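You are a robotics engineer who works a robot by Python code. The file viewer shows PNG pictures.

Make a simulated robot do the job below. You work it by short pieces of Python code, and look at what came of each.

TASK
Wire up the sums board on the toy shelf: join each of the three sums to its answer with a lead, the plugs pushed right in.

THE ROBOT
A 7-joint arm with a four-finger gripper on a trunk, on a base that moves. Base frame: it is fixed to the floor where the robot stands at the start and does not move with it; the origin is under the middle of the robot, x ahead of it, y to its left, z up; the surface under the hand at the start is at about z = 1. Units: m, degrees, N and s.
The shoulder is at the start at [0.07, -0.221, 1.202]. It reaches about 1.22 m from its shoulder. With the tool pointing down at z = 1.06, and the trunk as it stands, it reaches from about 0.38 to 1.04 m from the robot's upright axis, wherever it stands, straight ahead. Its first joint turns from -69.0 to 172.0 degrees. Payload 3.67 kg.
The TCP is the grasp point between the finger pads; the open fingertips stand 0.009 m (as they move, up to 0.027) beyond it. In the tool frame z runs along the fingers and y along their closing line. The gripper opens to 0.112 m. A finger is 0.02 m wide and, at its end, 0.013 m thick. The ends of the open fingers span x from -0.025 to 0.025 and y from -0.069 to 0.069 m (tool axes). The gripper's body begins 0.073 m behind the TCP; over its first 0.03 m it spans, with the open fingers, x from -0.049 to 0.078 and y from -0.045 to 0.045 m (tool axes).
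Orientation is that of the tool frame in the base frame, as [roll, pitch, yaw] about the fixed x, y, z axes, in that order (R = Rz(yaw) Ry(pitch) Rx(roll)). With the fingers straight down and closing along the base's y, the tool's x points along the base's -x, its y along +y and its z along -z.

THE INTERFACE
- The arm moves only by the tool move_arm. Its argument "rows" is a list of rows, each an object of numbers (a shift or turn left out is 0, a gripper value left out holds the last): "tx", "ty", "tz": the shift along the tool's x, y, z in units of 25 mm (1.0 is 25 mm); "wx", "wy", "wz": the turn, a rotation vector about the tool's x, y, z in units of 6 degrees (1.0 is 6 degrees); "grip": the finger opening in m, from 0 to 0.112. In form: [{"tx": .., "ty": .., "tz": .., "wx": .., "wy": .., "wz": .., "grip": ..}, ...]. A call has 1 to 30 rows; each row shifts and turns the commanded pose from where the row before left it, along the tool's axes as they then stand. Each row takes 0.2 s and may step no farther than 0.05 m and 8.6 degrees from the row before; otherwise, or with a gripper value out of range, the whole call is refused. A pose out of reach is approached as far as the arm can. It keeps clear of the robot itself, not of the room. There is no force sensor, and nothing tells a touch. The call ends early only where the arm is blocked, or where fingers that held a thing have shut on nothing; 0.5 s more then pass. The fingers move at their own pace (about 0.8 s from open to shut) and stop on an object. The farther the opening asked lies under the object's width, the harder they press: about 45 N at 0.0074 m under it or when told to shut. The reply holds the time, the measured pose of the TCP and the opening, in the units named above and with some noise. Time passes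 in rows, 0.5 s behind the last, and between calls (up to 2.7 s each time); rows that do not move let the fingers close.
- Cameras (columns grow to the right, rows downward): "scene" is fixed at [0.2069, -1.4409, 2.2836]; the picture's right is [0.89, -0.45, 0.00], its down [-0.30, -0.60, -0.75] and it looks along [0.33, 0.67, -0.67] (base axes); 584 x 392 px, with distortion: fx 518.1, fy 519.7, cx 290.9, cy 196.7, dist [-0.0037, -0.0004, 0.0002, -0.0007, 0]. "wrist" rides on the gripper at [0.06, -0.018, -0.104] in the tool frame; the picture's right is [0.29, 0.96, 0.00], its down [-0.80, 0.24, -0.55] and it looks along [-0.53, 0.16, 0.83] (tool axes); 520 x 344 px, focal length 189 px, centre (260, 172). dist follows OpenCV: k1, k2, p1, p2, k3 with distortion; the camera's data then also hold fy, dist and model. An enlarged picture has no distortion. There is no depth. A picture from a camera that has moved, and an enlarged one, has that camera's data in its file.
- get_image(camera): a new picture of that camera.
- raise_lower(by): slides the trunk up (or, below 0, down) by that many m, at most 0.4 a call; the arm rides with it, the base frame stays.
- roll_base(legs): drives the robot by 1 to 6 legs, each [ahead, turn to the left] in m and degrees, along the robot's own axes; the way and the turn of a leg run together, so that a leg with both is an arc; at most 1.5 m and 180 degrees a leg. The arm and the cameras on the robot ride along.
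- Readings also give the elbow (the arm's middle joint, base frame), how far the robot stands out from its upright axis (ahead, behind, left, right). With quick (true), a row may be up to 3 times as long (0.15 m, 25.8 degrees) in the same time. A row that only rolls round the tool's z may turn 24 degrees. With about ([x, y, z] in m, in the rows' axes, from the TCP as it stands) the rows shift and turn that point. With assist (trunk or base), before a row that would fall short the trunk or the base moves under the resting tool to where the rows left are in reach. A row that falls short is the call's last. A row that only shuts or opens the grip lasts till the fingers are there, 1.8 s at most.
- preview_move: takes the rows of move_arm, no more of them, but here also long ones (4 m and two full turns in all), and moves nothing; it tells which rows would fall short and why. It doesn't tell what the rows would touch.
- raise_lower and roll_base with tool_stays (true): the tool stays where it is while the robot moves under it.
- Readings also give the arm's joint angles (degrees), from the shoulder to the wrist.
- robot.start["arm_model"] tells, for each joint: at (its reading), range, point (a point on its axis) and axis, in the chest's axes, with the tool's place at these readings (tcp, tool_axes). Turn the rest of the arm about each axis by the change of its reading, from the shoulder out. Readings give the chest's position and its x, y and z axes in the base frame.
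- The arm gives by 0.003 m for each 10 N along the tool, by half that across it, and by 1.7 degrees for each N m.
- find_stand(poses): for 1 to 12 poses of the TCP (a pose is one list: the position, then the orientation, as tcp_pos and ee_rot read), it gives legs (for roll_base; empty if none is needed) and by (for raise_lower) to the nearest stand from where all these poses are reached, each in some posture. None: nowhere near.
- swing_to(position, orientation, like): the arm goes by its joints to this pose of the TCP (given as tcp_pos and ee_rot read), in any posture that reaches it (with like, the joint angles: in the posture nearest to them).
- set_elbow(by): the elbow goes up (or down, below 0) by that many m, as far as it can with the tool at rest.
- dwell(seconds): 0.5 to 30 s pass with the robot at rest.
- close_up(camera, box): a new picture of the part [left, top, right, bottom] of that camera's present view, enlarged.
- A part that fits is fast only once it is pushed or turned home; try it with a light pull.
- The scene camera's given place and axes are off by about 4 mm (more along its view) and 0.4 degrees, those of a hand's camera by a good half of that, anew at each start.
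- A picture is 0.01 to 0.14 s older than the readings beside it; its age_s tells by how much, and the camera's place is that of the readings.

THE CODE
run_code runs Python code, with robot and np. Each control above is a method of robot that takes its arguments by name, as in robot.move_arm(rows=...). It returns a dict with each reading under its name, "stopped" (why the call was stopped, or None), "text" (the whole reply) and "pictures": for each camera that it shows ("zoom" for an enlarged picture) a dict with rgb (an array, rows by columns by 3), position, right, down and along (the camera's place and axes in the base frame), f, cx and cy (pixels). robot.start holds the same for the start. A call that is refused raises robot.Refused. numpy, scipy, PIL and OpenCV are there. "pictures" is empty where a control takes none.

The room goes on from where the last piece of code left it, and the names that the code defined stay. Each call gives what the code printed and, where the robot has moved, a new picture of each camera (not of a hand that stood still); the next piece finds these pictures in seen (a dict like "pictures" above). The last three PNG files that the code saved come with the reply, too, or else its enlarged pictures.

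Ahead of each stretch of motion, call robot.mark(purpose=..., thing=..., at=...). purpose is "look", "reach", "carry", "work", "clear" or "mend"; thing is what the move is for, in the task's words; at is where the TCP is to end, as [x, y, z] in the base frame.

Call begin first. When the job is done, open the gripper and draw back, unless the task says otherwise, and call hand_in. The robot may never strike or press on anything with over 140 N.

Request:
begin()

```text
The code runs in /workdir/runs/start0.
clock: 0.0
tcp_pos: [0.5967, -0.4271, 1.3022]
ee_rot: [-179.9, 0.0, 180.0]
finger_gap: 0.1119
joint angles: [168.2, -3.4, -26.9, 107.5, 9.2, -63.7, -30.1]
elbow: [0.2072, -0.209, 1.7058]
trunk travel left (down, up): [-0.65, 0.19]
robot x, y, heading: [-0.0036, 0.0008, 0.0]
stands out: [0.663, 0.28, 0.3, 0.505]
chest position: [-0.0001, 0.0005, 1.2028]
chest axes: [[1.0, 0.0, -0.0001], [0.0, 1.0, 0.0003], [0.0001, -0.0003, 1.0]]
at 0 s; pictures: scene, wrist
```

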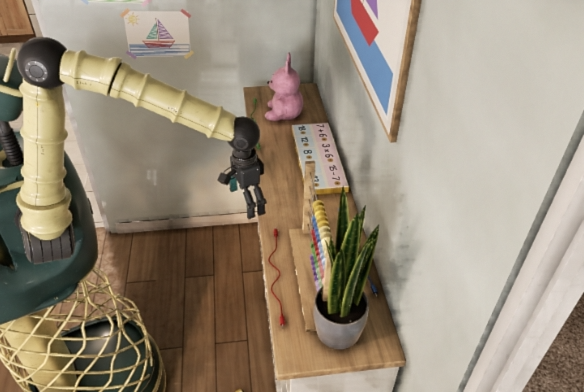

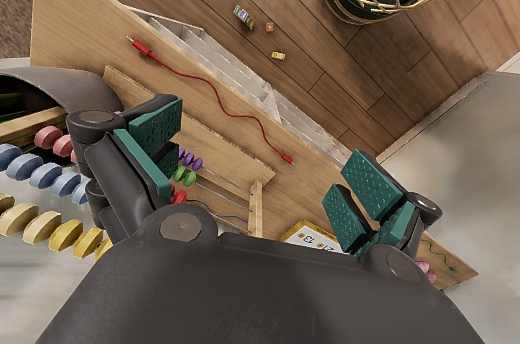

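```python
print(robot.start.keys())
print(robot.start['arm_model'])
for k,v in robot.start['pictures'].items():
    print(k,{a:b for a,b in v.items() if a!='rgb'})
from PIL import Image
def zoom(cam,box,name=None):
    r=robot.close_up(camera=cam,box=box)
    p=r['pictures']['zoom']
    if name: Image.fromarray(p['rgb']).save(name)
    return p
z1=zoom('scene',[270,110,380,200],'z1.png')
z2=zoom('scene',[220,190,420,350],'z2.png')
z3=zoom('scene',[220,50,340,140],'z3.png')
print(z1['rgb'].shape,{a:b for a,b in z1.items() if a!='rgb'})
```

```text
dict_keys(['stopped', 'text', 'clock', 'tcp_pos', 'ee_rot', 'finger_gap', 'joint angles', 'elbow', 'trunk travel left (down, up)', 'robot x, y, heading', 'stands out', 'chest position', 'chest axes', 'pictures', 'arm_model'])
{'at': [168.18, -3.36, -26.93, 107.54, 9.24, -63.66, -30.05], 'range': [[-66.0, 170.0], [-23.0, 147.0], [-147.0, 147.0], [2.0, 144.0], [-164.0, 164.0], [-115.0, 115.0], [-172.0, 172.0]], 'point': [[0.0699, -0.1358, 0.0001], [0.0699, -0.2211, 0.0002], [0.1017, -0.2119, 0.1526], [0.2082, -0.207, 0.5026], [0.3442, -0.2788, 0.4668], [0.5974, -0.4254, 0.322], [0.5974, -0.4254, 0.267]], 'axis': [[0.0, -1.0, 0.0003], [0.9788, -0.0001, -0.2047], [0.2044, 0.0589, 0.9771], [0.4326, 0.89, -0.1442], [0.7757, -0.4489, -0.4435], [-0.5008, -0.8656, 0.0003], [0.0001, -0.0004, -1.0]], 'slides': [False, False, False, False, False, False, False], 'tcp': [0.5974, -0.4255, 0.1005], 'tool_axes': [[-1.0, 0.0, -0.0001], [0.0, 1.0, -0.0004], [0.0001, -0.0004, -1.0]]}
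scene {'position': array([ 0.2069, -1.4409,  2.2836]), 'right': array([ 0.8947, -0.4467,  0.    ]), 'down': array([-0.2977, -0.5962, -0.7456]), 'along': array([ 0.3331,  0.6671, -0.6664]), 'f': 518.1, 'cx': 290.9, 'cy': 196.7, 'fy': 519.7, 'dist': array([-0.0037, -0.0004,  0.0002, -0.0007,  0.    ]), 'model': 'radial', 'age_s': 0.124}
wrist {'position': array([ 0.5371, -0.4444,  1.407 ]), 'right': array([-0.2881,  0.9576,  0.001 ]), 'down': array([0.7971, 0.2392, 0.5544]), 'along': array([ 0.5307,  0.1606, -0.8322]), 'f': 189.3, 'cx': 260.0, 'cy': 172.0, 'age_s': 0.096}
(391, 584, 3) {'position': array([ 0.2069, -1.4409,  2.2836]), 'right': array([ 0.8947, -0.4467,  0.    ]), 'down': array([-0.2977, -0.5962, -0.7456]), 'along': array([ 0.3331,  0.6671, -0.6664]), 'f': 2257.8, 'cx': 143.2, 'cy': 376.9, 'age_s': 0.124}
at 0 s; pictures: z1.png, z2.png, z3.png
```

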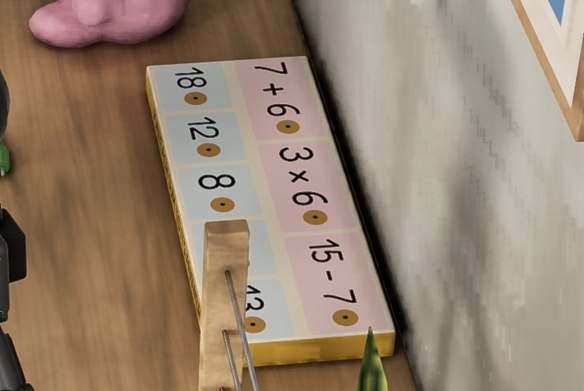

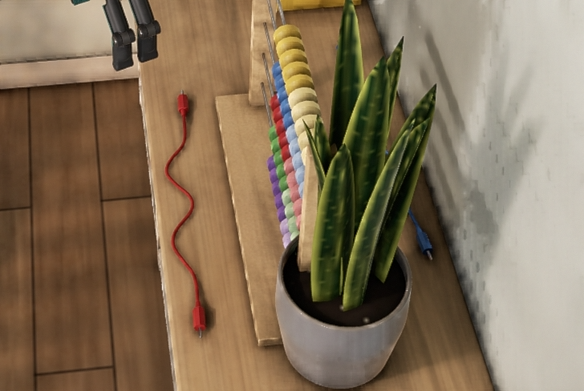

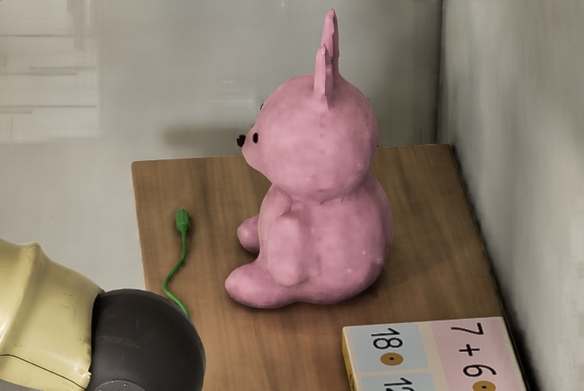

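```python
w1=zoom('wrist',[110,20,310,180],'z1.png')
w2=zoom('wrist',[160,150,360,280],'z2.png')
w3=zoom('wrist',[390,200,500,310],'z3.png')
```

```text
at 0 s; pictures: z1.png, z2.png, z3.png
```

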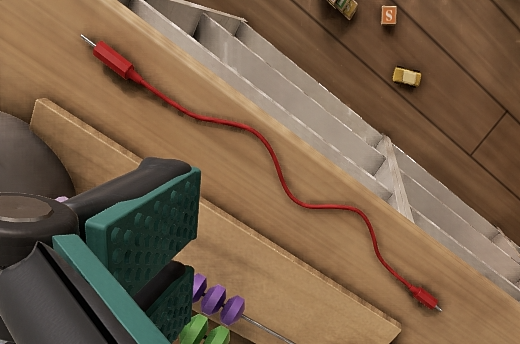

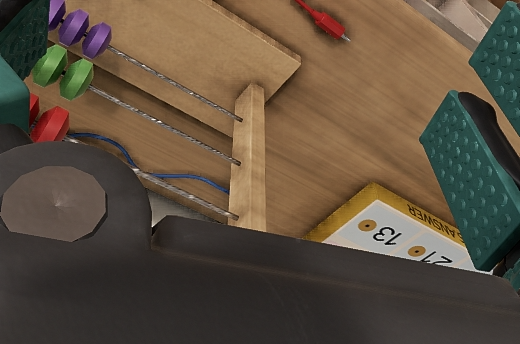

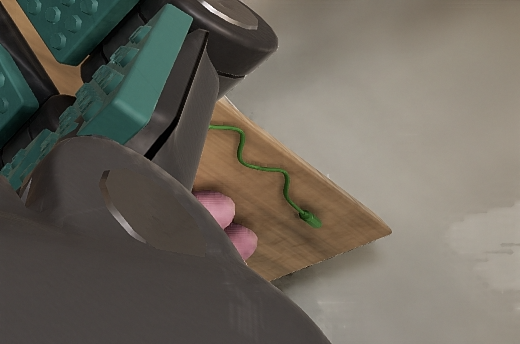

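```python
s1=zoom('scene',[256,220,296,246],'z1.png')
s2=zoom('scene',[262,308,302,336],'z2.png')
s3=zoom('scene',[354,274,394,302],'z3.png')
for s in (s1,s2,s3): print({a:b for a,b in s.items() if a in('f','cx','cy')})
```

```text
{'f': 7563.1, 'cx': 509.3, 'cy': -332.7}
{'f': 7244.6, 'cx': 416.2, 'cy': -1551.2}
{'f': 7265.7, 'cx': -874.6, 'cy': -1081.2}
at 0 s; pictures: z1.png, z2.png, z3.png
```

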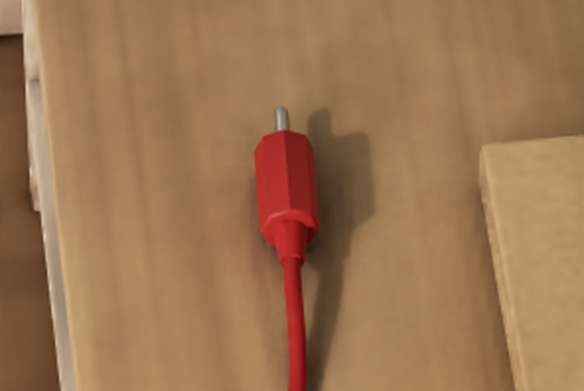

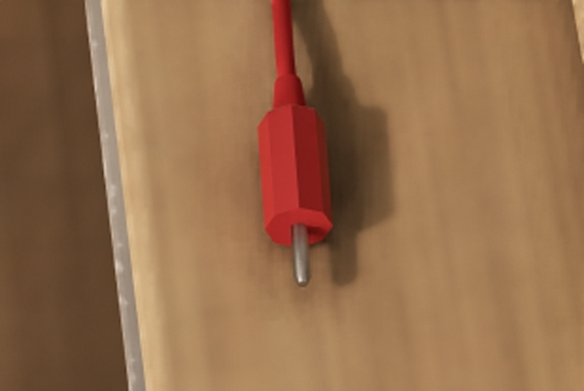

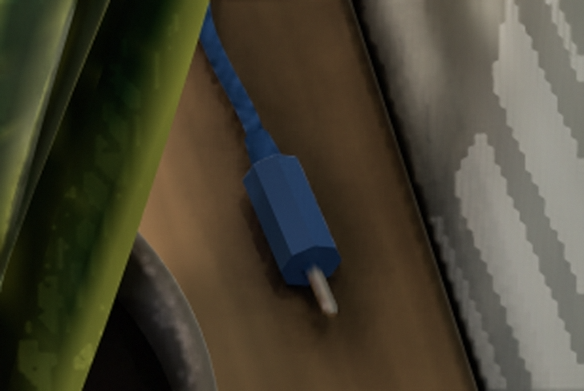

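```python
from scipy.spatial.transform import Rotation as Rot
np.set_printoptions(precision=4,suppress=True)
def ray(p,u,v):
    d=p['along']+p['right']*(u-p['cx'])/p['f']+p['down']*(v-p['cy'])/p.get('fy',p['f'])
    return np.array(p['position']),d/np.linalg.norm(d)
def onz(p,u,v,z):
    o,d=ray(p,u,v); return o+d*(z-o[2])/d[2]
def tri(*obs):
    A=np.zeros((3,3));b=np.zeros(3);rs=[]
    for p,u,v in obs:
        o,d=ray(p,u,v);M=np.eye(3)-np.outer(d,d);A+=M;b+=M@o;rs.append((o,M))
    x=np.linalg.solve(A,b)
    return x,[float(np.linalg.norm(M@(x-o)).round(4)) for o,M in rs]
def proj(p,X):
    d=np.array(X)-p['position'];z=d@p['along']
    return np.array([p['cx']+p['f']*(d@p['right'])/z,p['cy']+p.get('fy',p['f'])*(d@p['down'])/z])
S0=robot.start['pictures']['scene'];W0=robot.start['pictures']['wrist']
print('red tip A',tri((s1,281,107),(w1,441,310)))
print('red tip B',tri((s2,302,286),(w1,81,35)))
print('red body front B',tri((s2,299,226),(w1,98,47)))
print('13',tri((z1,254,325),(w2,367,226)))
print('green tip',tri((z3,182,215),(w3,313,221)))
print('shelf far corner',tri((z3,132,162),(w3,392,233)))
print('abacus base corner',tri((s1,483,146),(w2,300,57)))
for n,(u,v) in dict(a18=(195,98),a12=(208,150),a8=(222,204),a13=(254,325),s76=(288,127),s36=(315,217),s157=(346,318),c1=(147,67),c2=(306,56),c3=(395,331)).items():
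    print(n,onz(z1,u,v,1.03))
```

```text
red tip A (array([ 0.7176, -0.3104,  1.0463]), [0.0069, 0.0069])
red tip B (array([ 0.5795, -0.6627,  1.0105]), [0.0099, 0.0099])
red body front B (array([ 0.5843, -0.65  ,  1.0116]), [0.0093, 0.0093])
13 (array([ 0.9256, -0.2072,  1.0672]), [0.0005, 0.0005])
green tip (array([1.0001, 0.4876, 1.0175]), [0.0162, 0.0162])
shelf far corner (array([1.0076, 0.6412, 1.0024]), [0.017, 0.017])
abacus base corner (array([ 0.7508, -0.343 ,  1.0447]), [0.0035, 0.0035])
a18 [1.0591 0.1537 1.03  ]
a12 [1.0307 0.0728 1.03  ]
a8 [ 1.0034 -0.0065  1.03  ]
a13 [ 0.948  -0.1687  1.03  ]
s76 [1.116  0.0716 1.03  ]
s36 [ 1.0696 -0.0612  1.03  ]
s157 [ 1.0231 -0.1959  1.03  ]
c1 [1.0414 0.2219 1.03  ]
c2 [1.191  0.1688 1.03  ]
c3 [ 1.0518 -0.2293  1.03  ]
at 0 s; pictures: none, as the robot has not moved
```

```python
g1=zoom('scene',[190,140,310,225],'z1.png')
g2=zoom('scene',[280,150,400,250],'z2.png')
g3=zoom('scene',[270,240,430,385],'z3.png')
for s in (g1,g2,g3): print({a:b for a,b in s.items() if a in('f','cx','cy')})
print(proj(g1,robot.start['tcp_pos']))
```

```text
{'f': 2391.8, 'cx': 480.7, 'cy': 261.0}
{'f': 2033.7, 'cx': 99.1, 'cy': 182.7}
{'f': 1401.0, 'cx': 131.9, 'cy': -116.8}
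[310.1623 279.4458]
at 0 s; pictures: z1.png, z2.png, z3.png
```

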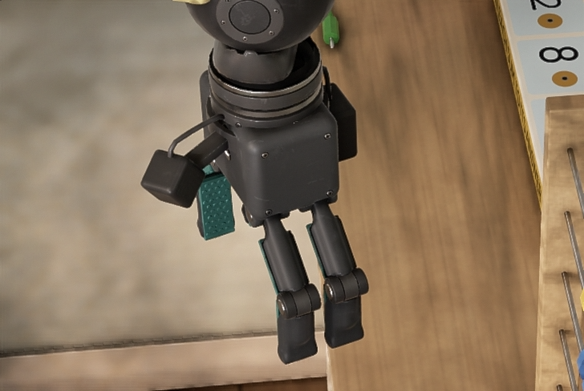

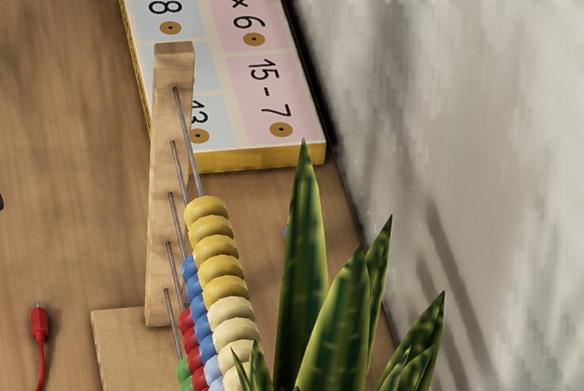

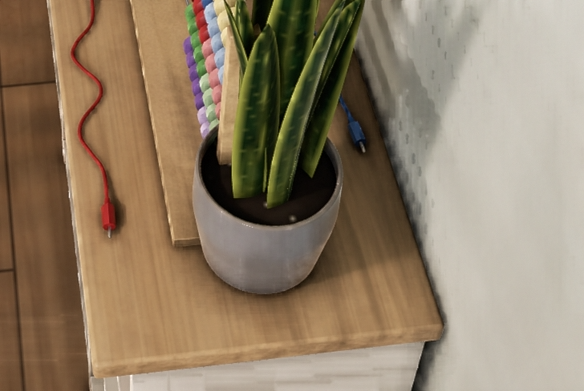

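```python
g4=zoom('scene',[228,185,282,222],'z1.png')
g5=zoom('scene',[320,180,380,220],'z2.png')
g6=zoom('scene',[240,132,284,162],'z3.png')
def Rof(e): return Rot.from_euler('xyz',e,degrees=True).as_matrix()
R0=Rof(robot.start['ee_rot']);P0=np.array(robot.start['tcp_pos'])
for x in(-.025,-.005,.005,.025):
    for y in(-.069,-.056): print(x,y,proj(g4,P0+R0@[x,y,.009]))
```

```text
-0.025 -0.069 [476.7956 322.1903]
-0.025 -0.056 [455.7813 291.4285]
-0.005 -0.069 [406.7386 346.1252]
-0.005 -0.056 [386.0519 315.0748]
0.005 -0.069 [371.4633 358.177 ]
0.005 -0.056 [350.9431 326.9807]
0.025 -0.069 [300.4133 382.4512]
0.025 -0.056 [280.2314 350.9601]
at 0 s; pictures: z1.png, z2.png, z3.png
```

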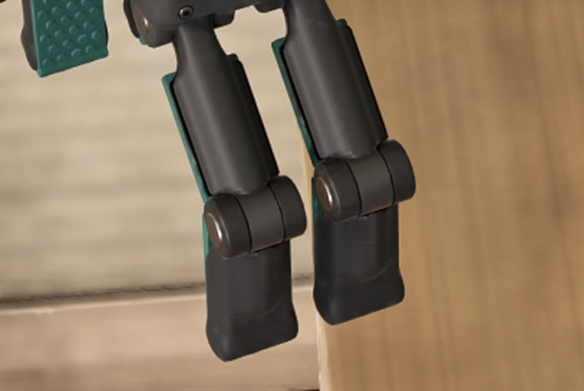

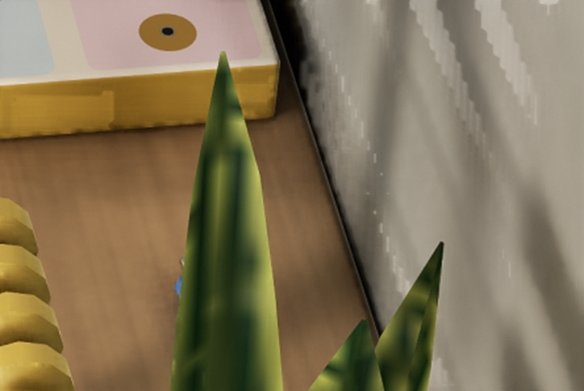

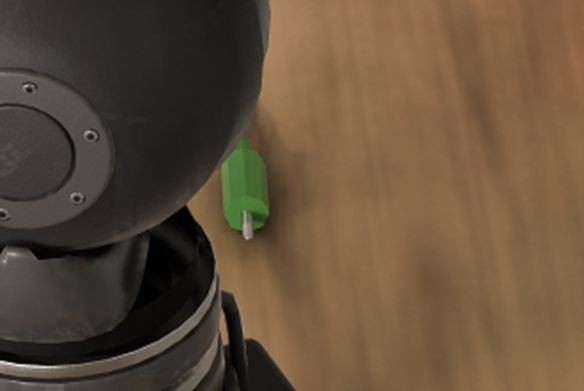

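```python
for i in range(4):
    r=robot.get_image(camera='wrist')
    p=r['pictures']['wrist']
    print(r.keys() if i==0 else '',p['position'],p['along'],p['right'])
print(r['text'])
w4=zoom('wrist',[60,80,240,220],'z1.png')
w5=zoom('wrist',[300,140,460,270],'z2.png')
w6=zoom('wrist',[115,28,175,68],'z3.png')
for s in (w4,w5,w6): print({a:b for a,b in s.items() if a in('f','cx','cy','position')})
for x in(-.025,-.005,.005,.025):
    print(x,proj(w4,P0+R0@[x,-.056,.009]),proj(w5,P0+R0@[x,.056,.009]))
print([m for m in dir(robot) if not m.startswith('_')])
```

```text
dict_keys(['stopped', 'text', 'taken', 'pictures']) [ 0.5371 -0.4444  1.407 ] [ 0.5307  0.1606 -0.8322] [-0.2881  0.9576  0.001 ]
 [ 0.5371 -0.4444  1.407 ] [ 0.5307  0.1606 -0.8322] [-0.2881  0.9576  0.001 ]
 [ 0.5371 -0.4444  1.407 ] [ 0.5307  0.1606 -0.8322] [-0.2881  0.9576  0.001 ]
 [ 0.5371 -0.4444  1.407 ] [ 0.5307  0.1606 -0.8322] [-0.2881  0.9576  0.001 ]
taken
{'position': array([ 0.5371, -0.4444,  1.407 ]), 'f': 465.2, 'cx': 530.3, 'cy': 226.1}
{'position': array([ 0.5371, -0.4444,  1.407 ]), 'f': 501.0, 'cx': -57.5, 'cy': 84.7}
{'position': array([ 0.5371, -0.4444,  1.407 ]), 'f': 1628.3, 'cx': 1249.0, 'cy': 1238.4}
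-0.025 [315.4638 209.1303] [ 93.6405 156.8778]
-0.005 [318.7259 147.2147] [125.5279 105.6073]
0.005 [320.5781 112.0579] [143.3445  76.9607]
0.025 [324.8349  31.2594] [183.5193  12.3653]
['Refused', 'start']
at 0 s; pictures: z1.png, z2.png, z3.png
```

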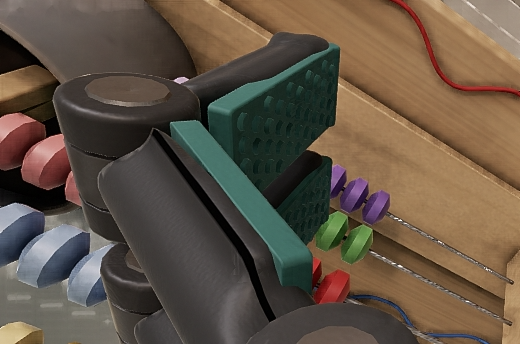

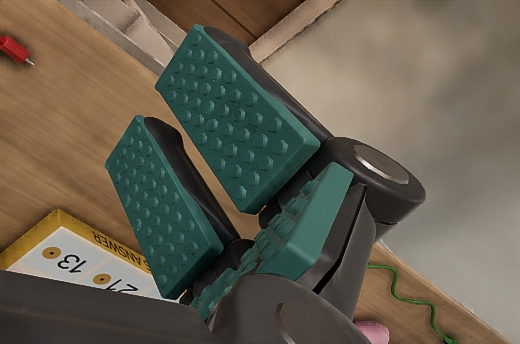

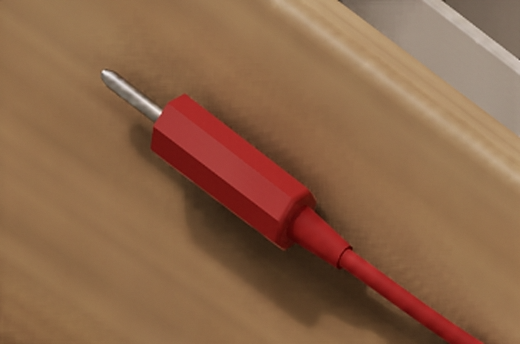

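```python
from scipy.optimize import least_squares
# nominal wrist mount (tool frame)
CM=np.array([0.06,-0.018,-0.104])
Rt0=np.array(robot.start['arm_model']['tool_axes']).T
def camR(p): 
    M=np.array([p['right'],p['down'],p['along']]).T
    U,_,Vt=np.linalg.svd(M); return U@Vt
print(R0.T@camR(W0)); print(np.diag([-1,1,-1])@camR(W0))
w7=zoom('wrist',[268,142,312,172],'z1.png')
w8=zoom('wrist',[240,160,350,250],'z2.png')
w9=zoom('wrist',[425,245,485,285],'z3.png')
```

```text
[[ 0.2881 -0.7971 -0.5307]
 [ 0.9576  0.2382  0.162 ]
 [-0.0027 -0.5549  0.8319]]
[[ 0.2881 -0.7971 -0.5307]
 [ 0.9576  0.2392  0.1606]
 [-0.001  -0.5544  0.8322]]
at 0 s; pictures: z1.png, z2.png, z3.png
```

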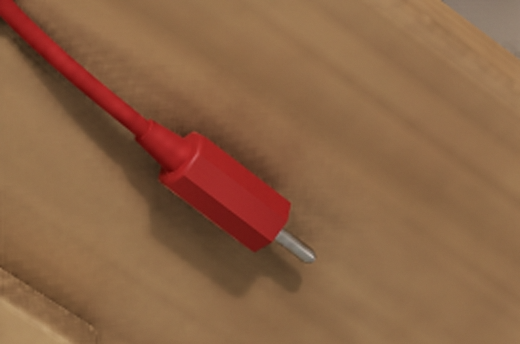

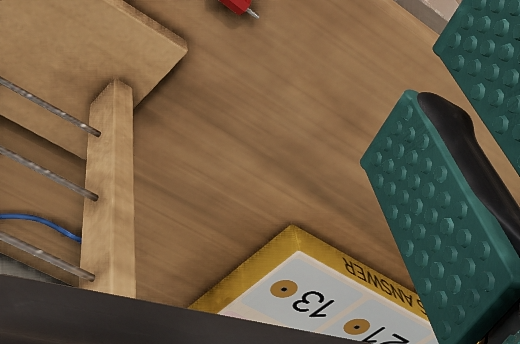

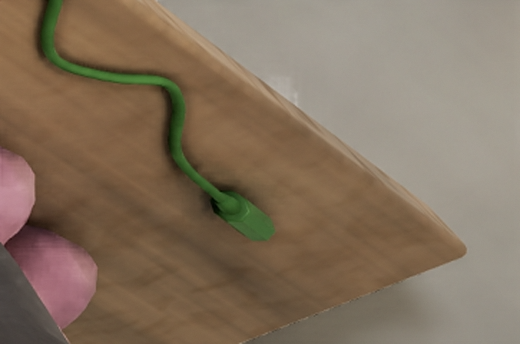

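```python
s4=zoom('scene',[296,160,356,200],'z1.png')
s5=zoom('scene',[284,118,350,162],'z2.png')
s6=zoom('scene',[236,80,296,124],'z3.png')
```

```text
at 0 s; pictures: z1.png, z2.png, z3.png
```

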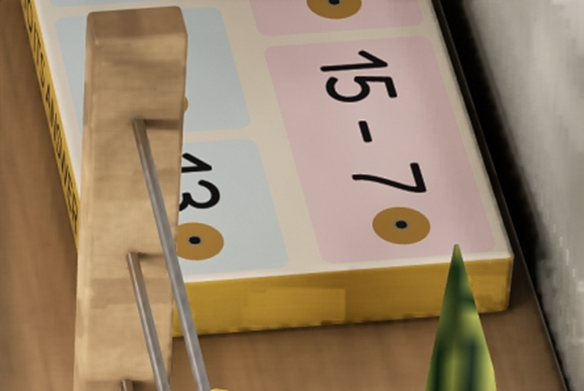

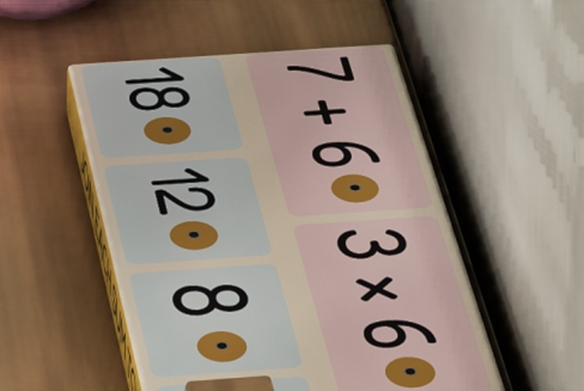

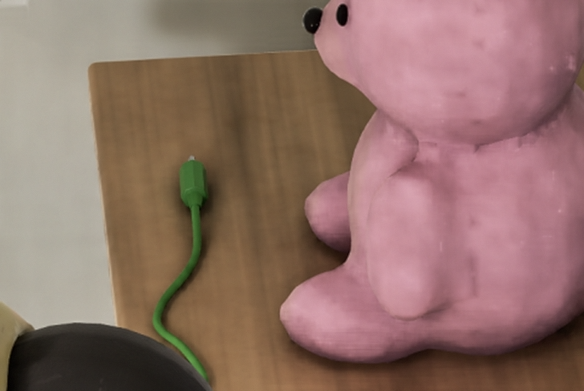

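```python
al=np.array([-0.531,0.1596,0.8322]);al/=np.linalg.norm(al)
rt=np.array([al[1],-al[0],0]);rt/=np.linalg.norm(rt)
MN=np.array([rt,np.cross(al,rt),al]).T
def toolpose(p):
    R=camR(p)@MN.T; return p['position']-R@CM,R
print(toolpose(W0))
def isscene(p): return p['position'][2]>2.2
CAL=dict(s=np.zeros(6),w=np.zeros(6))
def cal(p,c=None):
    c=c or CAL
    q={k:v for k,v in p.items() if k!='rgb'}
    if '_R' not in p: p['_R']=camR(p)
    Rc=p['_R']
    if isscene(p):
        q['position']=p['position']+c['s'][:3]; M=Rc@Rot.from_rotvec(c['s'][3:]).as_matrix()
    else:
        q['position']=p['position']+Rc@MN.T@c['w'][:3]; M=Rc@Rot.from_rotvec(c['w'][3:]).as_matrix()
    q['right'],q['down'],q['along']=M.T
    return q
# world points: name -> (zclass, [(pic,u,v)])
PTS={
 'rA':('plug',[(s1,281,108),(w7,313,259)]),
 'rB':('plug',[(s2,302,284),(w6,103,73)]),
 'rAs':('plug',[(s1,293,262),(w7,143,131)]),
 'rBs':('plug',[(s2,287,79),(w6,346,258)]),
 'a13':('board',[(s4,194.5,240.5),(w8,283.5,289)]),
 'gFs':('plug',[(s6,196,209),(w9,222,199)]),
 'cfar':('shelf',[(s6,89,63),(w9,468,253)]),
 'abc':(None,[(s1,482,145),(w8,188,46)]),
}
TP=[] # tool points: (pic, wristpic, toolxyz, u, v)
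for x,a,b in [(.025,(338,43),(194,24)),(.005,(334,124),(154,87)),(-.005,(331,157),(136,115)),(-.025,(327,217),(104,165))]:
    TP+= [(w4,W0,[x,-.056,.009],*a),(w5,W0,[x,.056,.009],*b)]
for x,a in [(-.025,(405,300)),(-.005,(331,326)),(.005,(297,336)),(.025,(222,362))]:
    TP+=[(g4,W0,[x,-.069,.009],*a)]
def rayres(q,u,v,X):
    o,d=ray(q,u,v); e=X-o; L=np.linalg.norm(e); e=e-d*(e@d); return e,L
def BA(verbose=True):
    names=list(PTS)
    x0=np.r_[CAL['s'],CAL['w'],1.0,1.03,np.concatenate([tri(*[(cal(p),u,v) for p,u,v in PTS[n][1]])[0] for n in names])]
    def f(x,show=False):
        c=dict(s=x[:6],w=x[6:12]);zs,zb=x[12:14];r=[x[:3]/.005,x[3:6]/.007,x[6:9]/.0025,x[9:12]/.004]
        for i,n in enumerate(names):
            X=x[14+3*i:17+3*i];k,obs=PTS[n];es=[]
            for p,u,v in obs:
                e,L=rayres(cal(p,c),u,v,X); r.append(e/(0.0004+L*(0.0004 if isscene(p) else 0.0015)));es.append(round(np.linalg.norm(e)*1000,1))
            if k: r.append([(X[2]-dict(plug=zs+.007,shelf=zs,board=zb)[k])/.0005])
            if show: print(n,X,es)
        es=[]
        for p,wp,t,u,v in TP:
            P,R=toolpose(wp);e,L=rayres(cal(p,c),u,v,P+R@t);r.append(e/(.0015 if isscene(p) else .001));es.append(round(np.linalg.norm(e)*1000,1))
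        if show: print('tool',es)
        return np.concatenate(r)
    s=least_squares(f,x0,x_scale=.001)
    CAL['s']=s.x[:6];CAL['w']=s.x[6:12]
    sd=np.sqrt(np.diag(np.linalg.pinv(s.jac.T@s.jac)))
    if verbose: f(s.x,True)
    print('scene',s.x[:3],np.degrees(s.x[3:6]),'wrist',s.x[6:9],np.degrees(s.x[9:12]),'z',s.x[12:14],'sd',sd[6:9],sd[12:14])
    return {n:s.x[14+3*i:17+3*i] for i,n in enumerate(names)},s.x[12],s.x[13]
XP,ZS,ZB=BA()
```

```text
(array([ 0.5971, -0.4263,  1.303 ]), array([[-1.    , -0.0003, -0.0003],
       [-0.0003,  1.    ,  0.001 ],
       [ 0.0003,  0.001 , -1.    ]]))
rA [ 0.7466 -0.2927  1.0027] [np.float64(0.4), np.float64(0.3)]
rB [ 0.5887 -0.6717  1.0027] [np.float64(0.3), np.float64(0.4)]
rAs [ 0.7275 -0.3391  1.0026] [np.float64(0.6), np.float64(0.5)]
rBs [ 0.6081 -0.6249  1.0027] [np.float64(0.3), np.float64(0.3)]
a13 [ 0.9677 -0.1833  1.0272] [np.float64(0.1), np.float64(0.1)]
gFs [1.0093 0.4674 1.0027] [np.float64(0.2), np.float64(0.6)]
cfar [1.022  0.6381 0.9957] [np.float64(0.4), np.float64(1.2)]
abc [ 0.7802 -0.33    1.007 ] [np.float64(1.3), np.float64(1.4)]
tool [np.float64(0.2), np.float64(0.2), np.float64(0.4), np.float64(0.1), np.float64(0.1), np.float64(0.2), np.float64(0.3), np.float64(0.3), np.float64(1.0), np.float64(0.3), np.float64(0.4), np.float64(0.6)]
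scene [ 0.0023 -0.0006 -0.0011] [-0.1531  0.686  -0.1445] wrist [ 0.001  -0.0027  0.0001] [0.0654 0.0423 0.032 ] z [0.9957 1.0272] sd [0.0006 0.0005 0.0007] [0.0018 0.0038]
at 0 s; pictures: none, as the robot has not moved
```

```python
def Z(p,u,v,z): return onz(cal(p),u,v,z)
SK=dict(a18=Z(s5,167,130,ZB),a12=Z(s5,193.5,235,ZB),a8=Z(s5,221.5,346,ZB),a13=Z(s4,194.5,240.5,ZB),s76=Z(s5,355,188,ZB),s36=Z(s5,410,372,ZB),s157=Z(s4,401,225,ZB))
d=SK['a18']-SK['a13'];print('board angle',np.degrees(np.arctan2(d[0],d[1])))
cn=Z(g3,92,365,ZS);d=XP['cfar']-cn;PHI=np.arctan2(d[0],d[1]);print('shelf angle',np.degrees(PHI))
U=np.array([np.sin(PHI),np.cos(PHI),0]);W=np.array([np.cos(PHI),-np.sin(PHI),0]);EZ=np.array([0,0,1.])
SF=np.array([W,U,EZ])   # shelf coords (w,u,z), right-handed
def sh(X): return SF@np.array(X)
def bs(w,u,z): return SF.T@np.array([w,u,z])
for k,v in SK.items(): print(k,v,sh(v))
zp=ZS+.007
L=dict(cnear=cn,cfar=XP['cfar'],cnearwall=Z(g3,443,325,ZS),cfarwall=Z(z3,450,145,ZS),
 b1=Z(s5,68,66,ZB),b2=Z(s5,393,44,ZB),b3=Z(s4,513,257,ZB),b4=Z(w8,298,250,ZB),b4b=Z(w8,293,224,ZS),b3b=Z(s4,509,310,ZS),
 rA=XP['rA'],rAs=XP['rAs'],rB=XP['rB'],rBs=XP['rBs'],rAback=Z(w7,178,157,zp),rAfront=Z(w7,273,231,zp),rBback=Z(w6,296,222,zp),rBfront=Z(w6,166,120,zp),rBfront2=Z(s2,299,226,zp),rAback2=Z(s1,289,228,zp),
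 gF=Z(s6,192,157,zp),gFs=XP['gFs'],gN=Z(g6,248.5,238,zp),gNfront=Z(g6,247,213,zp),gNs=Z(g6,243,140,zp),
 bN=Z(g5,182,259,zp),bF=Z(s3,332,312,zp),bFs=Z(s3,252,123,zp),
 ab1=Z(s1,482,145,ZS+.012),ab2=Z(g3,174,240,ZS+.012),abpost=Z(w8,117,80,ZS+.012),abpost2=Z(w8,90,108,ZS+.012),abpostS=Z(g2,146,326,ZS+.012),
 foot1=Z(s6,280,318,ZS+.025),foot2=Z(s6,304,208,ZS+.025),footfront=Z(s6,345,362,ZS+.01),potbase=Z(g3,265,293,ZS))
for k,v in L.items(): print(k,sh(v))
print('rod1',sh(tri((cal(w8),99,134),(cal(g2),166,290))[0]),tri((cal(w8),99,134),(cal(g2),166,290))[1])
print('rod3',sh(tri((cal(w8),93,279),(cal(g2),170,194))[0]),tri((cal(w8),93,279),(cal(g2),170,194))[1])
for z in (1.25,1.28,1.31): print('posttop',sh(Z(s4,92,42,z)),sh(Z(s4,186,36,z)),sh(Z(s4,88,10,z)))
for z in (1.10,1.13,1.16): print('nose',sh(Z(s6,303,20,z)))
for z in (1.3,1.35,1.4): print('leaf',sh(Z(g5,223,52,z)),sh(Z(g5,441,242,z)))
print('blue cable',[sh(Z(w2,u,v,ZS+.002)) for u,v in[(75,136),(120,147),(145,175),(190,176),(228,190)]])
rc=[Z(w1,u,v,ZS+.002) for u,v in[(143,84),(175,105),(200,118),(225,122),(248,128),(268,145),(281,172),(290,195),(305,205),(330,206),(357,210),(369,225),(377,252),(392,273),(408,287)]]
print('len',np.sum(np.linalg.norm(np.diff(rc,axis=0),axis=1)));print(np.array([sh(c) for c in rc]))
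```

```text
board angle 19.611129557588132
shelf angle 19.727347614917544
a18 [1.0809 0.1346 1.0272] [0.972  0.4916 1.0272]
a12 [1.0525 0.0549 1.0272] [0.9722 0.4069 1.0272]
a8 [ 1.0241 -0.0246  1.0272] [0.9723 0.3225 1.0272]
a13 [ 0.9676 -0.1834  1.0272] [0.9727 0.154  1.0272]
s76 [1.1379 0.0542 1.0272] [1.0528 0.4351 1.0272]
s36 [ 1.0905 -0.0784  1.0272] [1.053  0.2943 1.0272]
s157 [ 1.0433 -0.2105  1.0272] [1.0532 0.154  1.0272]
cnear [ 0.7467 -0.573   0.9957]
cfar [0.7467 0.9456 0.9957]
cnearwall [ 1.1066 -0.5722  0.9957]
cfarwall [1.1046 0.9438 0.9957]
b1 [0.9321 0.5501 1.0272]
b2 [1.092  0.5513 1.0272]
b3 [1.0921 0.1305 1.0272]
b4 [0.9319 0.131  1.0272]
b4b [0.9344 0.1365 0.9957]
b3b [1.0943 0.1355 0.9957]
rA [ 0.8016 -0.0235  1.0027]
rAs [ 0.7993 -0.0736  1.0026]
rB [ 0.7808 -0.4335  1.0027]
rBs [ 0.7834 -0.383   1.0027]
rAback [ 0.8    -0.0633  1.0027]
rAfront [ 0.8017 -0.0349  1.0027]
rBback [ 0.7836 -0.3938  1.0027]
rBfront [ 0.7817 -0.421   1.0027]
rBfront2 [ 0.7815 -0.4196  1.0027]
rAback2 [ 0.7992 -0.0634  1.0027]
gF [0.7941 0.8315 1.0027]
gFs [0.7923 0.7807 1.0027]
gN [0.7795 0.4223 1.0027]
gNfront [0.7801 0.4354 1.0027]
gNs [0.7819 0.4743 1.0027]
bN [1.0407 0.0527 1.0027]
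bF [ 1.0789 -0.3549  1.0027]
bFs [ 1.0741 -0.302   1.0027]
ab1 [ 0.8467 -0.0465  1.0077]
ab2 [ 0.8475 -0.4474  1.0077]
abpost [ 0.8947 -0.07    1.0077]
abpost2 [ 0.9256 -0.071   1.0077]
abpostS [ 0.8914 -0.0699  1.0077]
foot1 [0.8245 0.6463 1.0207]
foot2 [0.8456 0.7461 1.0207]
footfront [0.8545 0.6265 1.0057]
potbase [ 0.9333 -0.5142  0.9957]
rod1 [ 0.9069 -0.0748  1.0554] [0.0004, 0.0004]
rod3 [ 0.9066 -0.075   1.167 ] [0.0008, 0.0008]
posttop [0.904  0.0015 1.25  ] [0.9353 0.0012 1.25  ] [0.9052 0.0186 1.25  ]
posttop [ 0.8976 -0.0359  1.28  ] [ 0.928  -0.0362  1.28  ] [ 0.8988 -0.0193  1.28  ]
posttop [ 0.8912 -0.0733  1.31  ] [ 0.9207 -0.0736  1.31  ] [ 0.8923 -0.0572  1.31  ]
nose [0.8513 0.7959 1.1   ]
nose [0.8471 0.743  1.13  ]
nose [0.8428 0.6902 1.16  ]
leaf [ 0.9876 -0.1704  1.3   ] [ 1.0331 -0.2599  1.3   ]
leaf [ 0.9721 -0.2271  1.35  ] [ 1.0153 -0.3121  1.35  ]
leaf [ 0.9566 -0.2839  1.4   ] [ 0.9976 -0.3644  1.4   ]
blue cable [array([ 1.077 , -0.183 ,  0.9977]), array([ 1.0623, -0.135 ,  0.9977]), array([ 1.0851, -0.0902,  0.9977]), array([ 1.0551, -0.0466,  0.9977]), array([1.0484, 0.0033, 0.9977])]
len 0.34022111386445336
[[ 0.7864 -0.3833  0.9977]
 [ 0.7853 -0.355   0.9977]
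 [ 0.7818 -0.333   0.9977]
 [ 0.7714 -0.3135  0.9977]
 [ 0.7635 -0.2945  0.9977]
 [ 0.7654 -0.2729  0.9977]
 [ 0.7793 -0.2511  0.9977]
 [ 0.7931 -0.233   0.9977]
 [ 0.7927 -0.2158  0.9977]
 [ 0.7786 -0.195   0.9977]
 [ 0.7658 -0.1707  0.9977]
 [ 0.7711 -0.1516  0.9977]
 [ 0.79   -0.1268  0.9977]
 [ 0.8    -0.0984  0.9977]
 [ 0.803  -0.0729  0.9977]]
at 0 s; pictures: none, as the robot has not moved
```

```python
Pt,Rt=toolpose(W0)
def onplane(p,u,v,n,c):
    o,d=ray(cal(p),u,v); return o+d*(c-o@n)/(d@n)
def intool(p,u,v,ax,val,P=Pt,R=Rt):
    X=onplane(p,u,v,R[:,ax],P@R[:,ax]+val); return R.T@(X-P)
g7=zoom('scene',[205,110,285,195],'z1.png')
for n,(u,v,ax,val) in dict(bump_lo=(357,154,0,-.049),bump_hi=(356,112,0,-.049),bump_hi_far=(335,82,0,-.049),body_lo_r=(340,198,1,-.045),body_lo_l=(255,220,1,-.045),body_hi_r=(338,125,1,-.045),body_hi_l=(243,150,1,-.045)).items():
    print(n,intool(g1,u,v,ax,val))
for w in(1.09,1.115): print('frame',sh(onplane(S0,389,141,W,w)),sh(onplane(S0,397,139,W,w)),sh(onplane(S0,334,22,W,w)),sh(onplane(S0,410,0,W,w)))
AM=robot.start['arm_model']
Q0=np.array(AM['at']);JP=np.array(AM['point']);JA=np.array(AM['axis']);JR=np.array(AM['range'])
def fk(q):
    R=np.eye(3);t=np.zeros(3);pts=[]
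    for i in range(7):
        pts.append(R@JP[i]+t)
        Ri=Rot.from_rotvec(JA[i]/np.linalg.norm(JA[i])*np.radians(q[i]-Q0[i])).as_matrix()
        t=R@(JP[i]-Ri@JP[i])+t;R=R@Ri
    return R@np.array(AM['tcp'])+t,R@Rt0,np.array(pts)
print(fk(np.zeros(7)))
print(robot.preview_move(rows=[dict(tx=-4,ty=8,tz=0)]))
```

```text
bump_lo [-0.049  -0.0144 -0.0842]
bump_hi [-0.049  -0.0148 -0.116 ]
bump_hi_far [-0.049   0.0145 -0.1175]
body_lo_r [-0.0241 -0.045  -0.0829]
body_lo_l [ 0.0289 -0.045  -0.0865]
body_hi_r [-0.0245 -0.045  -0.1367]
body_hi_l [ 0.0331 -0.045  -0.1394]
frame [ 1.09   -0.2092  1.4769] [ 1.09   -0.2623  1.5212] [1.09   0.5672 1.468 ] [ 1.09   -0.194   1.8448]
frame [ 1.115  -0.1429  1.4274] [ 1.115  -0.1994  1.4744] [1.115  0.6811 1.4179] [ 1.115  -0.1268  1.8179]
(array([ 0.0702, -0.2214, -1.2215]), array([[-1.    , -0.    ,  0.0003],
       [-0.    ,  1.    , -0.0003],
       [-0.0003, -0.0003, -1.    ]]), array([[ 0.0699, -0.1358,  0.0001],
       [ 0.0699, -0.2211,  0.0001],
       [ 0.07  , -0.2211, -0.1559],
       [ 0.0335, -0.2213, -0.52  ],
       [ 0.0701, -0.2212, -0.6736],
       [ 0.0701, -0.2213, -1.    ],
       [ 0.0701, -0.2213, -1.055 ]]))
{'stopped': None, 'text': 'every row is in reach', 'every row is in reach': '', 'pictures': {}}
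at 0 s; pictures: scene, wrist, z1.png
```

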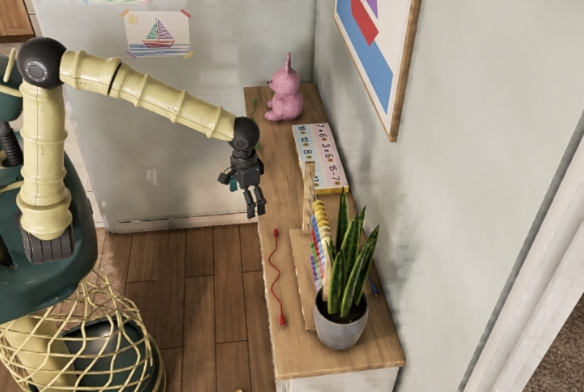

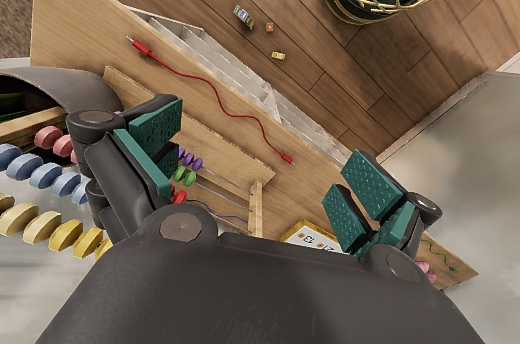

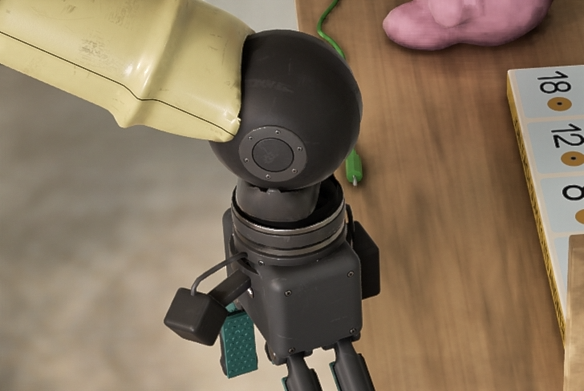

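```python
f1=zoom('wrist',[210,0,450,160],'z1.png')
f2=zoom('scene',[0,200,290,392],'z2.png')
for u,v in[(243,16),(269,27),(278,56),(380,155),(490,72),(355,20),(400,12)]:
    X=Z(W0,u,v,0.01);print(u,v,X,sh(X))
for u,v in[(238,390),(112,236),(255,224)]:
    X=Z(S0,u,v,0.01);print(u,v,X,sh(X))
```

```text
243 16 [ 0.4255 -0.5792  0.01  ] [ 0.596  -0.4016  0.01  ]
269 27 [ 0.4302 -0.4209  0.01  ] [ 0.547 -0.251  0.01 ]
278 56 [ 0.5519 -0.3212  0.01  ] [ 0.6279 -0.116   0.01  ]
380 155 [0.9725 0.7362 0.01  ] [0.6669 1.0213 0.01  ]
490 72 [0.2352 1.0436 0.01  ] [-0.1309  1.0617  0.01  ]
355 20 [0.2563 0.0451 0.01  ] [0.226 0.129 0.01 ]
400 12 [0.1513 0.2703 0.01  ] [0.0512 0.3056 0.01  ]
238 390 [ 0.5497 -0.2799  0.01  ] [ 0.6119 -0.078   0.01  ]
112 236 [0.249  0.9662 0.01  ] [-0.0917  0.9935  0.01  ]
255 224 [1.0617 0.6768 0.01  ] [0.771  0.9955 0.01  ]
at 0 s; pictures: z1.png, z2.png
```

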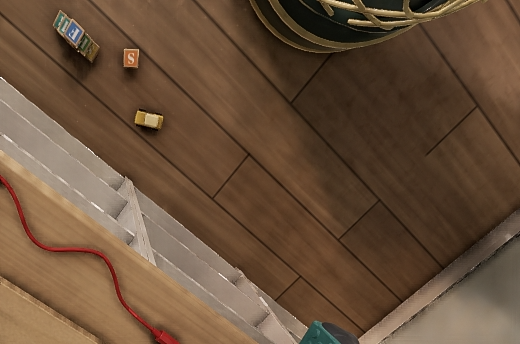

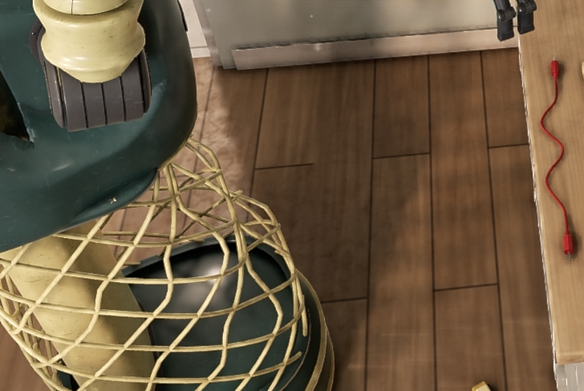

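```python
TH=np.radians(74)
def hd(az): # azimuth in shelf axes: 0 = toward wall, 90 = +u
    return W*np.cos(np.radians(az))+U*np.sin(np.radians(az))
def Rplug(a,n,th=None):
    th=TH if th is None else th
    z=a*np.sin(th)-n*np.cos(th);x=a*np.cos(th)+n*np.sin(th);return np.array([x,np.cross(z,x),z]).T
def Rpick(az,th=None): return Rplug(hd(az),EZ,th)
def Rins(az,th=None): return Rplug(-EZ,hd(az),th)
def ik(P,R,chest,Rc,q0,wq=1e-4,ref=None):
    Pl=Rc.T@(P-chest);Rl=Rc.T@R;ref=q0 if ref is None else ref
    def f(q):
        p,r,_=fk(q);return np.r_[(p-Pl)*100,Rot.from_matrix(r@Rl.T).as_rotvec()*30,(q-ref)*wq]
    s=least_squares(f,np.clip(q0,JR[:,0]+.01,JR[:,1]-.01),bounds=(JR[:,0],JR[:,1]),max_nfev=60)
    return s.x,np.linalg.norm(s.fun[:6])
poses={'redA':(bs(.8,-.07,1.03),Rpick(88)),'a8':(bs(.95,.32,1.08),Rins(150)),'redB':(bs(.82,.15,1.03),Rpick(265)),'s157':(bs(1.04,.14,1.08),Rins(225)),
'gN':(bs(.78,.47,1.03),Rpick(280)),'a13':(bs(.96,.14,1.08),Rins(225)),'gF':(bs(.82,.39,1.03),Rpick(105)),'s76':(bs(1.04,.45,1.08),Rins(125)),'bN':(bs(1.04,.03,1.03),Rpick(270,0)),'bN2':(bs(1.04,.03,1.03),Rpick(90,0)),'a18':(bs(.96,.5,1.08),Rins(135)),'a18h':(bs(.95,.49,1.07),Rins(180,0))}
for (w,u,hdg,z) in [(.28,.3,0,1.25),(.28,.35,25,1.3),(.3,.4,-15,1.3)]:
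    print(w,u,hdg,z,bs(w,u,z))
    Rc=Rot.from_euler('z',hdg,degrees=True).as_matrix()
    for k,(P,R) in poses.items():
        q,e=ik(P,R,bs(w,u,z),Rc,Q0);el=sh(bs(w,u,z)+Rc@fk(q)[2][3])
        print('  ',k,q.round(0),round(e,3),el.round(2))
eul=lambda R: Rot.from_matrix(R).as_euler('xyz',degrees=True)
print(robot.find_stand(poses=[[float(v) for v in np.r_[P,eul(R)]] for P,R in poses.values()]))
```

```text
0.28 0.3 0 1.25 [0.3648 0.1879 1.25  ]
   redA [146.  40. -55. 120.  48. -87.   2.] 0.0 [ 0.76 -0.15  1.55]
   a8 [153. -23.  -6. 124.  27. -22.  32.] 0.0 [0.59 0.38 1.66]
   redB [133. -22.  -1. 127. -44. -65. -14.] 0.0 [0.71 0.42 1.55]
   s157 [154.  20. -13. 118.   1. -21. -48.] 0.0 [0.71 0.03 1.67]
   gN [128. -23.  33. 105. -45. -98.  -5.] 0.0 [0.71 0.46 1.52]
   a13 [160.  19. -15. 129.  -1. -15. -47.] 0.0 [0.67 0.02 1.7 ]
   gF [133.  33.   6. 130.  70. -49.   8.] 0.0 [ 0.84 -0.03  1.52]
   s76 [143. -23.  -3. 100.   6. -41.  83.] 0.0 [0.65 0.41 1.61]
   bN [150.  28. -15. 111. -27. -34. -75.] 0.0 [ 0.75 -0.03  1.63]
   bN2 [133.  -5. -40. 111.  49. -43.  42.] 0.0 [0.79 0.27 1.59]
   a18 [149. -23.   9. 107.  -2. -36.  87.] 0.0 [0.61 0.41 1.64]
   a18h [133. -23.  21. 126.  50.  89.  -2.] 0.0 [0.7  0.44 1.55]
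0.28 0.35 25 1.3 [0.3817 0.2349 1.3   ]
   redA [ 154.   62.  -95.  109.   47. -103.  -14.] 0.0 [ 0.88 -0.03  1.49]
   a8 [149.   1. -33. 138.  45.  -5.   2.] 0.0 [0.71 0.42 1.73]
   redB [117.  -5. -28. 138. -51. -42.  -5.] 0.0 [0.8  0.6  1.51]
   s157 [168.  31. -55. 124.  24. -17. -84.] 0.0 [0.77 0.11 1.72]
   gN [127. -22.   2. 122. -32. -70. -11.] 0.0 [0.63 0.67 1.56]
   a13 [ 170.   27.  -60.  135.   46.  -14. -108.] 0.0 [0.74 0.12 1.74]
   gF [136.  37. -38. 136.  72. -75. -12.] 0.0 [0.93 0.22 1.57]
   s76 [131. -19. -39. 118.  47. -34.  42.] 0.0 [0.66 0.62 1.61]
   bN [168.  40. -59. 116. -20. -26. -93.] 0.0 [0.8  0.06 1.67]
   bN2 [144.  28. -62. 116.  42. -31.  33.] 0.0 [0.87 0.24 1.65]
   a18 [139. -23. -28. 125.  46. -27.  40.] 0.0 [0.6  0.62 1.65]
   a18h [120. -14.  -6. 139.  52.  92.  22.] 0.0 [0.73 0.65 1.53]
0.3 0.4 -15 1.3 [0.4174 0.2753 1.3   ]
   redA [134.  40. -37. 107.  44. -88.   7.] 0.0 [ 0.71 -0.14  1.54]
   a8 [150. -23.   2. 124.  26. -14.  25.] 0.0 [0.64 0.41 1.7 ]
   redB [128. -23.   4. 125. -57. -65.  -6.] 0.0 [0.77 0.42 1.56]
   s157 [145.  18.  -3. 113.  -1. -20. -54.] 0.0 [0.72 0.05 1.68]
   gN [ 120.  -23.   41.  109.  -58. -102.    4.] 0.0 [0.79 0.44 1.51]
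   a13 [150.  20.  -5. 124.  -4. -14. -52.] 0.0 [0.68 0.03 1.71]
   gF [124.  26.  11. 125.  59. -52.  11.] 0.0 [ 0.82 -0.    1.53]
   s76 [142. -23.  10. 101.  -8. -34.  89.] 0.0 [0.69 0.42 1.65]
   bN [138.  23.  -5. 104. -26. -34. -82.] 0.0 [0.75 0.01 1.63]
   bN2 [128.  -8. -32. 104.  48. -41.  39.] 0.0 [0.81 0.27 1.6 ]
   a18 [147. -23.  20. 109. -18. -30.  95.] 0.0 [0.66 0.42 1.68]
   a18h [125. -23.  25. 127.  38.  99.  -4.] 0.0 [0.77 0.44 1.55]
solution.py:74: UserWarning: Gimbal lock detected. Setting third angle to zero since it is not possible to uniquely determine all angles.
{'stopped': None, 'text': 'legs: [[0.0, 18.4], [0.2372, 0.0], [0.0, -3.4]]\nby: 0.0', 'legs': [[0.0, 18.4], [0.2372, 0.0], [0.0, -3.4]], 'by': 0.0, 'pictures': {}}
at 0 s; pictures: scene, wrist
```

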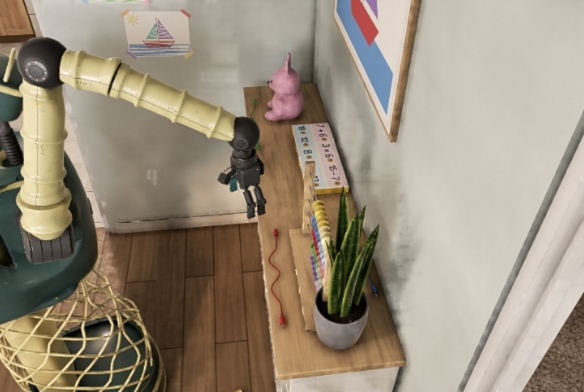

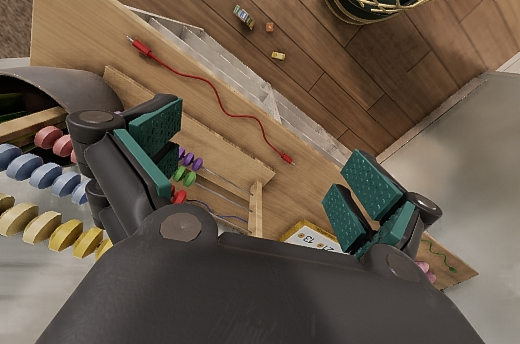

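```python
for (w,u,hdg,z) in [(.18,.42,0,1.203),(.18,.42,15,1.203),(.2,.36,10,1.203)]:
    print(w,u,hdg,z,bs(w,u,z))
    Rc=Rot.from_euler('z',hdg,degrees=True).as_matrix()
    for k,(P,R) in poses.items():
        q,e=ik(P,R,bs(w,u,z),Rc,Q0,wq=1e-4*np.array([1,2,1,0,.5,.5,.3]),ref=np.array([150,15,-20,100,0,-50,0]));el=sh(bs(w,u,z)+Rc@fk(q)[2][3])
        print('  ',k,q.round(0),round(e,3),el.round(2))
```

```text
0.18 0.42 0 1.203 [0.3112 0.3346 1.203 ]
   redA [ 144.   42.  -57.   98.   49. -102.   14.] 0.0 [ 0.66 -0.04  1.48]
   a8 [151.  -8. -16. 116.   9. -26.  33.] 0.0 [0.56 0.39 1.64]
   redB [133. -14. -17. 123. -55. -61. -23.] 0.0 [0.65 0.48 1.52]
   s157 [152.  23. -22. 101.   9. -36. -63.] 0.0 [0.63 0.12 1.61]
   gN [133. -13.  23. 112. -55. -93. -12.] 0.0 [0.65 0.49 1.52]
   a13 [159.  21. -25. 112.  10. -31. -66.] 0.0 [0.58 0.12 1.64]
   gF [139.  22. -15. 119.  63. -75.  17.] 0.0 [0.71 0.16 1.54]
   s76 [139. -19. -18.  93.  15. -45.  63.] 0.0 [0.6  0.5  1.55]
   bN [149.  35. -17.  92. -25. -49. -88.] 0.0 [0.66 0.03 1.54]
   bN2 [132.   8. -44.  92.  35. -52.  49.] 0.0 [0.73 0.27 1.53]
   a18 [147. -16.  -4. 104.   0. -38.  71.] 0.0 [0.56 0.47 1.6 ]
   a18h [136. -14.   6. 129.  34.  82.   2.] 0.0 [0.63 0.48 1.54]
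0.18 0.42 15 1.203 [0.3112 0.3346 1.203 ]
   redA [ 155.   51.  -81.   97.   47. -107.    8.] 0.0 [0.72 0.   1.47]
   a8 [152.  -3. -34. 123.  20. -23.  19.] 0.0 [0.58 0.44 1.65]
   redB [133.  -1. -28. 129. -62. -58. -17.] 0.0 [0.7  0.5  1.53]
   s157 [160.  26. -45. 105.  18. -36. -75.] 0.0 [0.65 0.17 1.62]
   gN [136. -10.   7. 120. -50. -82. -13.] 0.0 [0.62 0.58 1.55]
   a13 [166.  23. -48. 117.  20. -31. -79.] 0.0 [0.6  0.17 1.65]
   gF [143.  26. -37. 124.  65. -84.   9.] 0.0 [0.75 0.25 1.55]
   s76 [136. -15. -37. 102.  29. -43.  50.] 0.0 [0.61 0.58 1.55]
   bN [ 158.   36.  -45.   96.  -10.  -44. -102.] 0.0 [0.69 0.11 1.57]
   bN2 [143.  24. -54.  96.  24. -46.  51.] 0.0 [0.74 0.25 1.56]
   a18 [144. -18. -27. 112.  26. -37.  47.] 0.0 [0.54 0.58 1.59]
   a18h [136.   2.  -4. 136.  30.  90.   1.] 0.0 [0.7  0.48 1.55]
0.2 0.36 10 1.203 [0.3098 0.2714 1.203 ]
   redA [ 147.   43.  -71.  107.   50. -103.    5.] 0.0 [ 0.73 -0.03  1.5 ]
   a8 [150. -14. -27. 121.  31. -27.  18.] 0.0 [0.56 0.44 1.63]
   redB [133. -12. -20. 128. -50. -59. -21.] 0.0 [0.67 0.49 1.52]
   s157 [158.  22. -33. 109.  15. -32. -66.] 0.0 [0.66 0.12 1.63]
   gN [134. -12.  18. 113. -48. -91. -12.] 0.0 [0.65 0.5  1.53]
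   a13 [165.  21. -35. 120.  13. -27. -66.] 0.0 [0.6  0.1  1.66]
   gF [143.  25. -23. 126.  68. -73.  12.] 0.0 [0.75 0.15 1.56]
   s76 [138. -20. -27.  99.  23. -45.  61.] 0.0 [0.6  0.52 1.55]
   bN [156.  33. -32. 101. -17. -42. -91.] 0.0 [0.69 0.05 1.58]
   bN2 [137.  12. -50. 101.  35. -47.  48.] 0.0 [0.75 0.26 1.56]
   a18 [147. -18. -13. 108.  11. -38.  66.] 0.0 [0.55 0.49 1.6 ]
   a18h [136. -13.   3. 132.  41.  83.   3.] 0.0 [0.64 0.49 1.54]
at 0 s; pictures: none, as the robot has not moved
```

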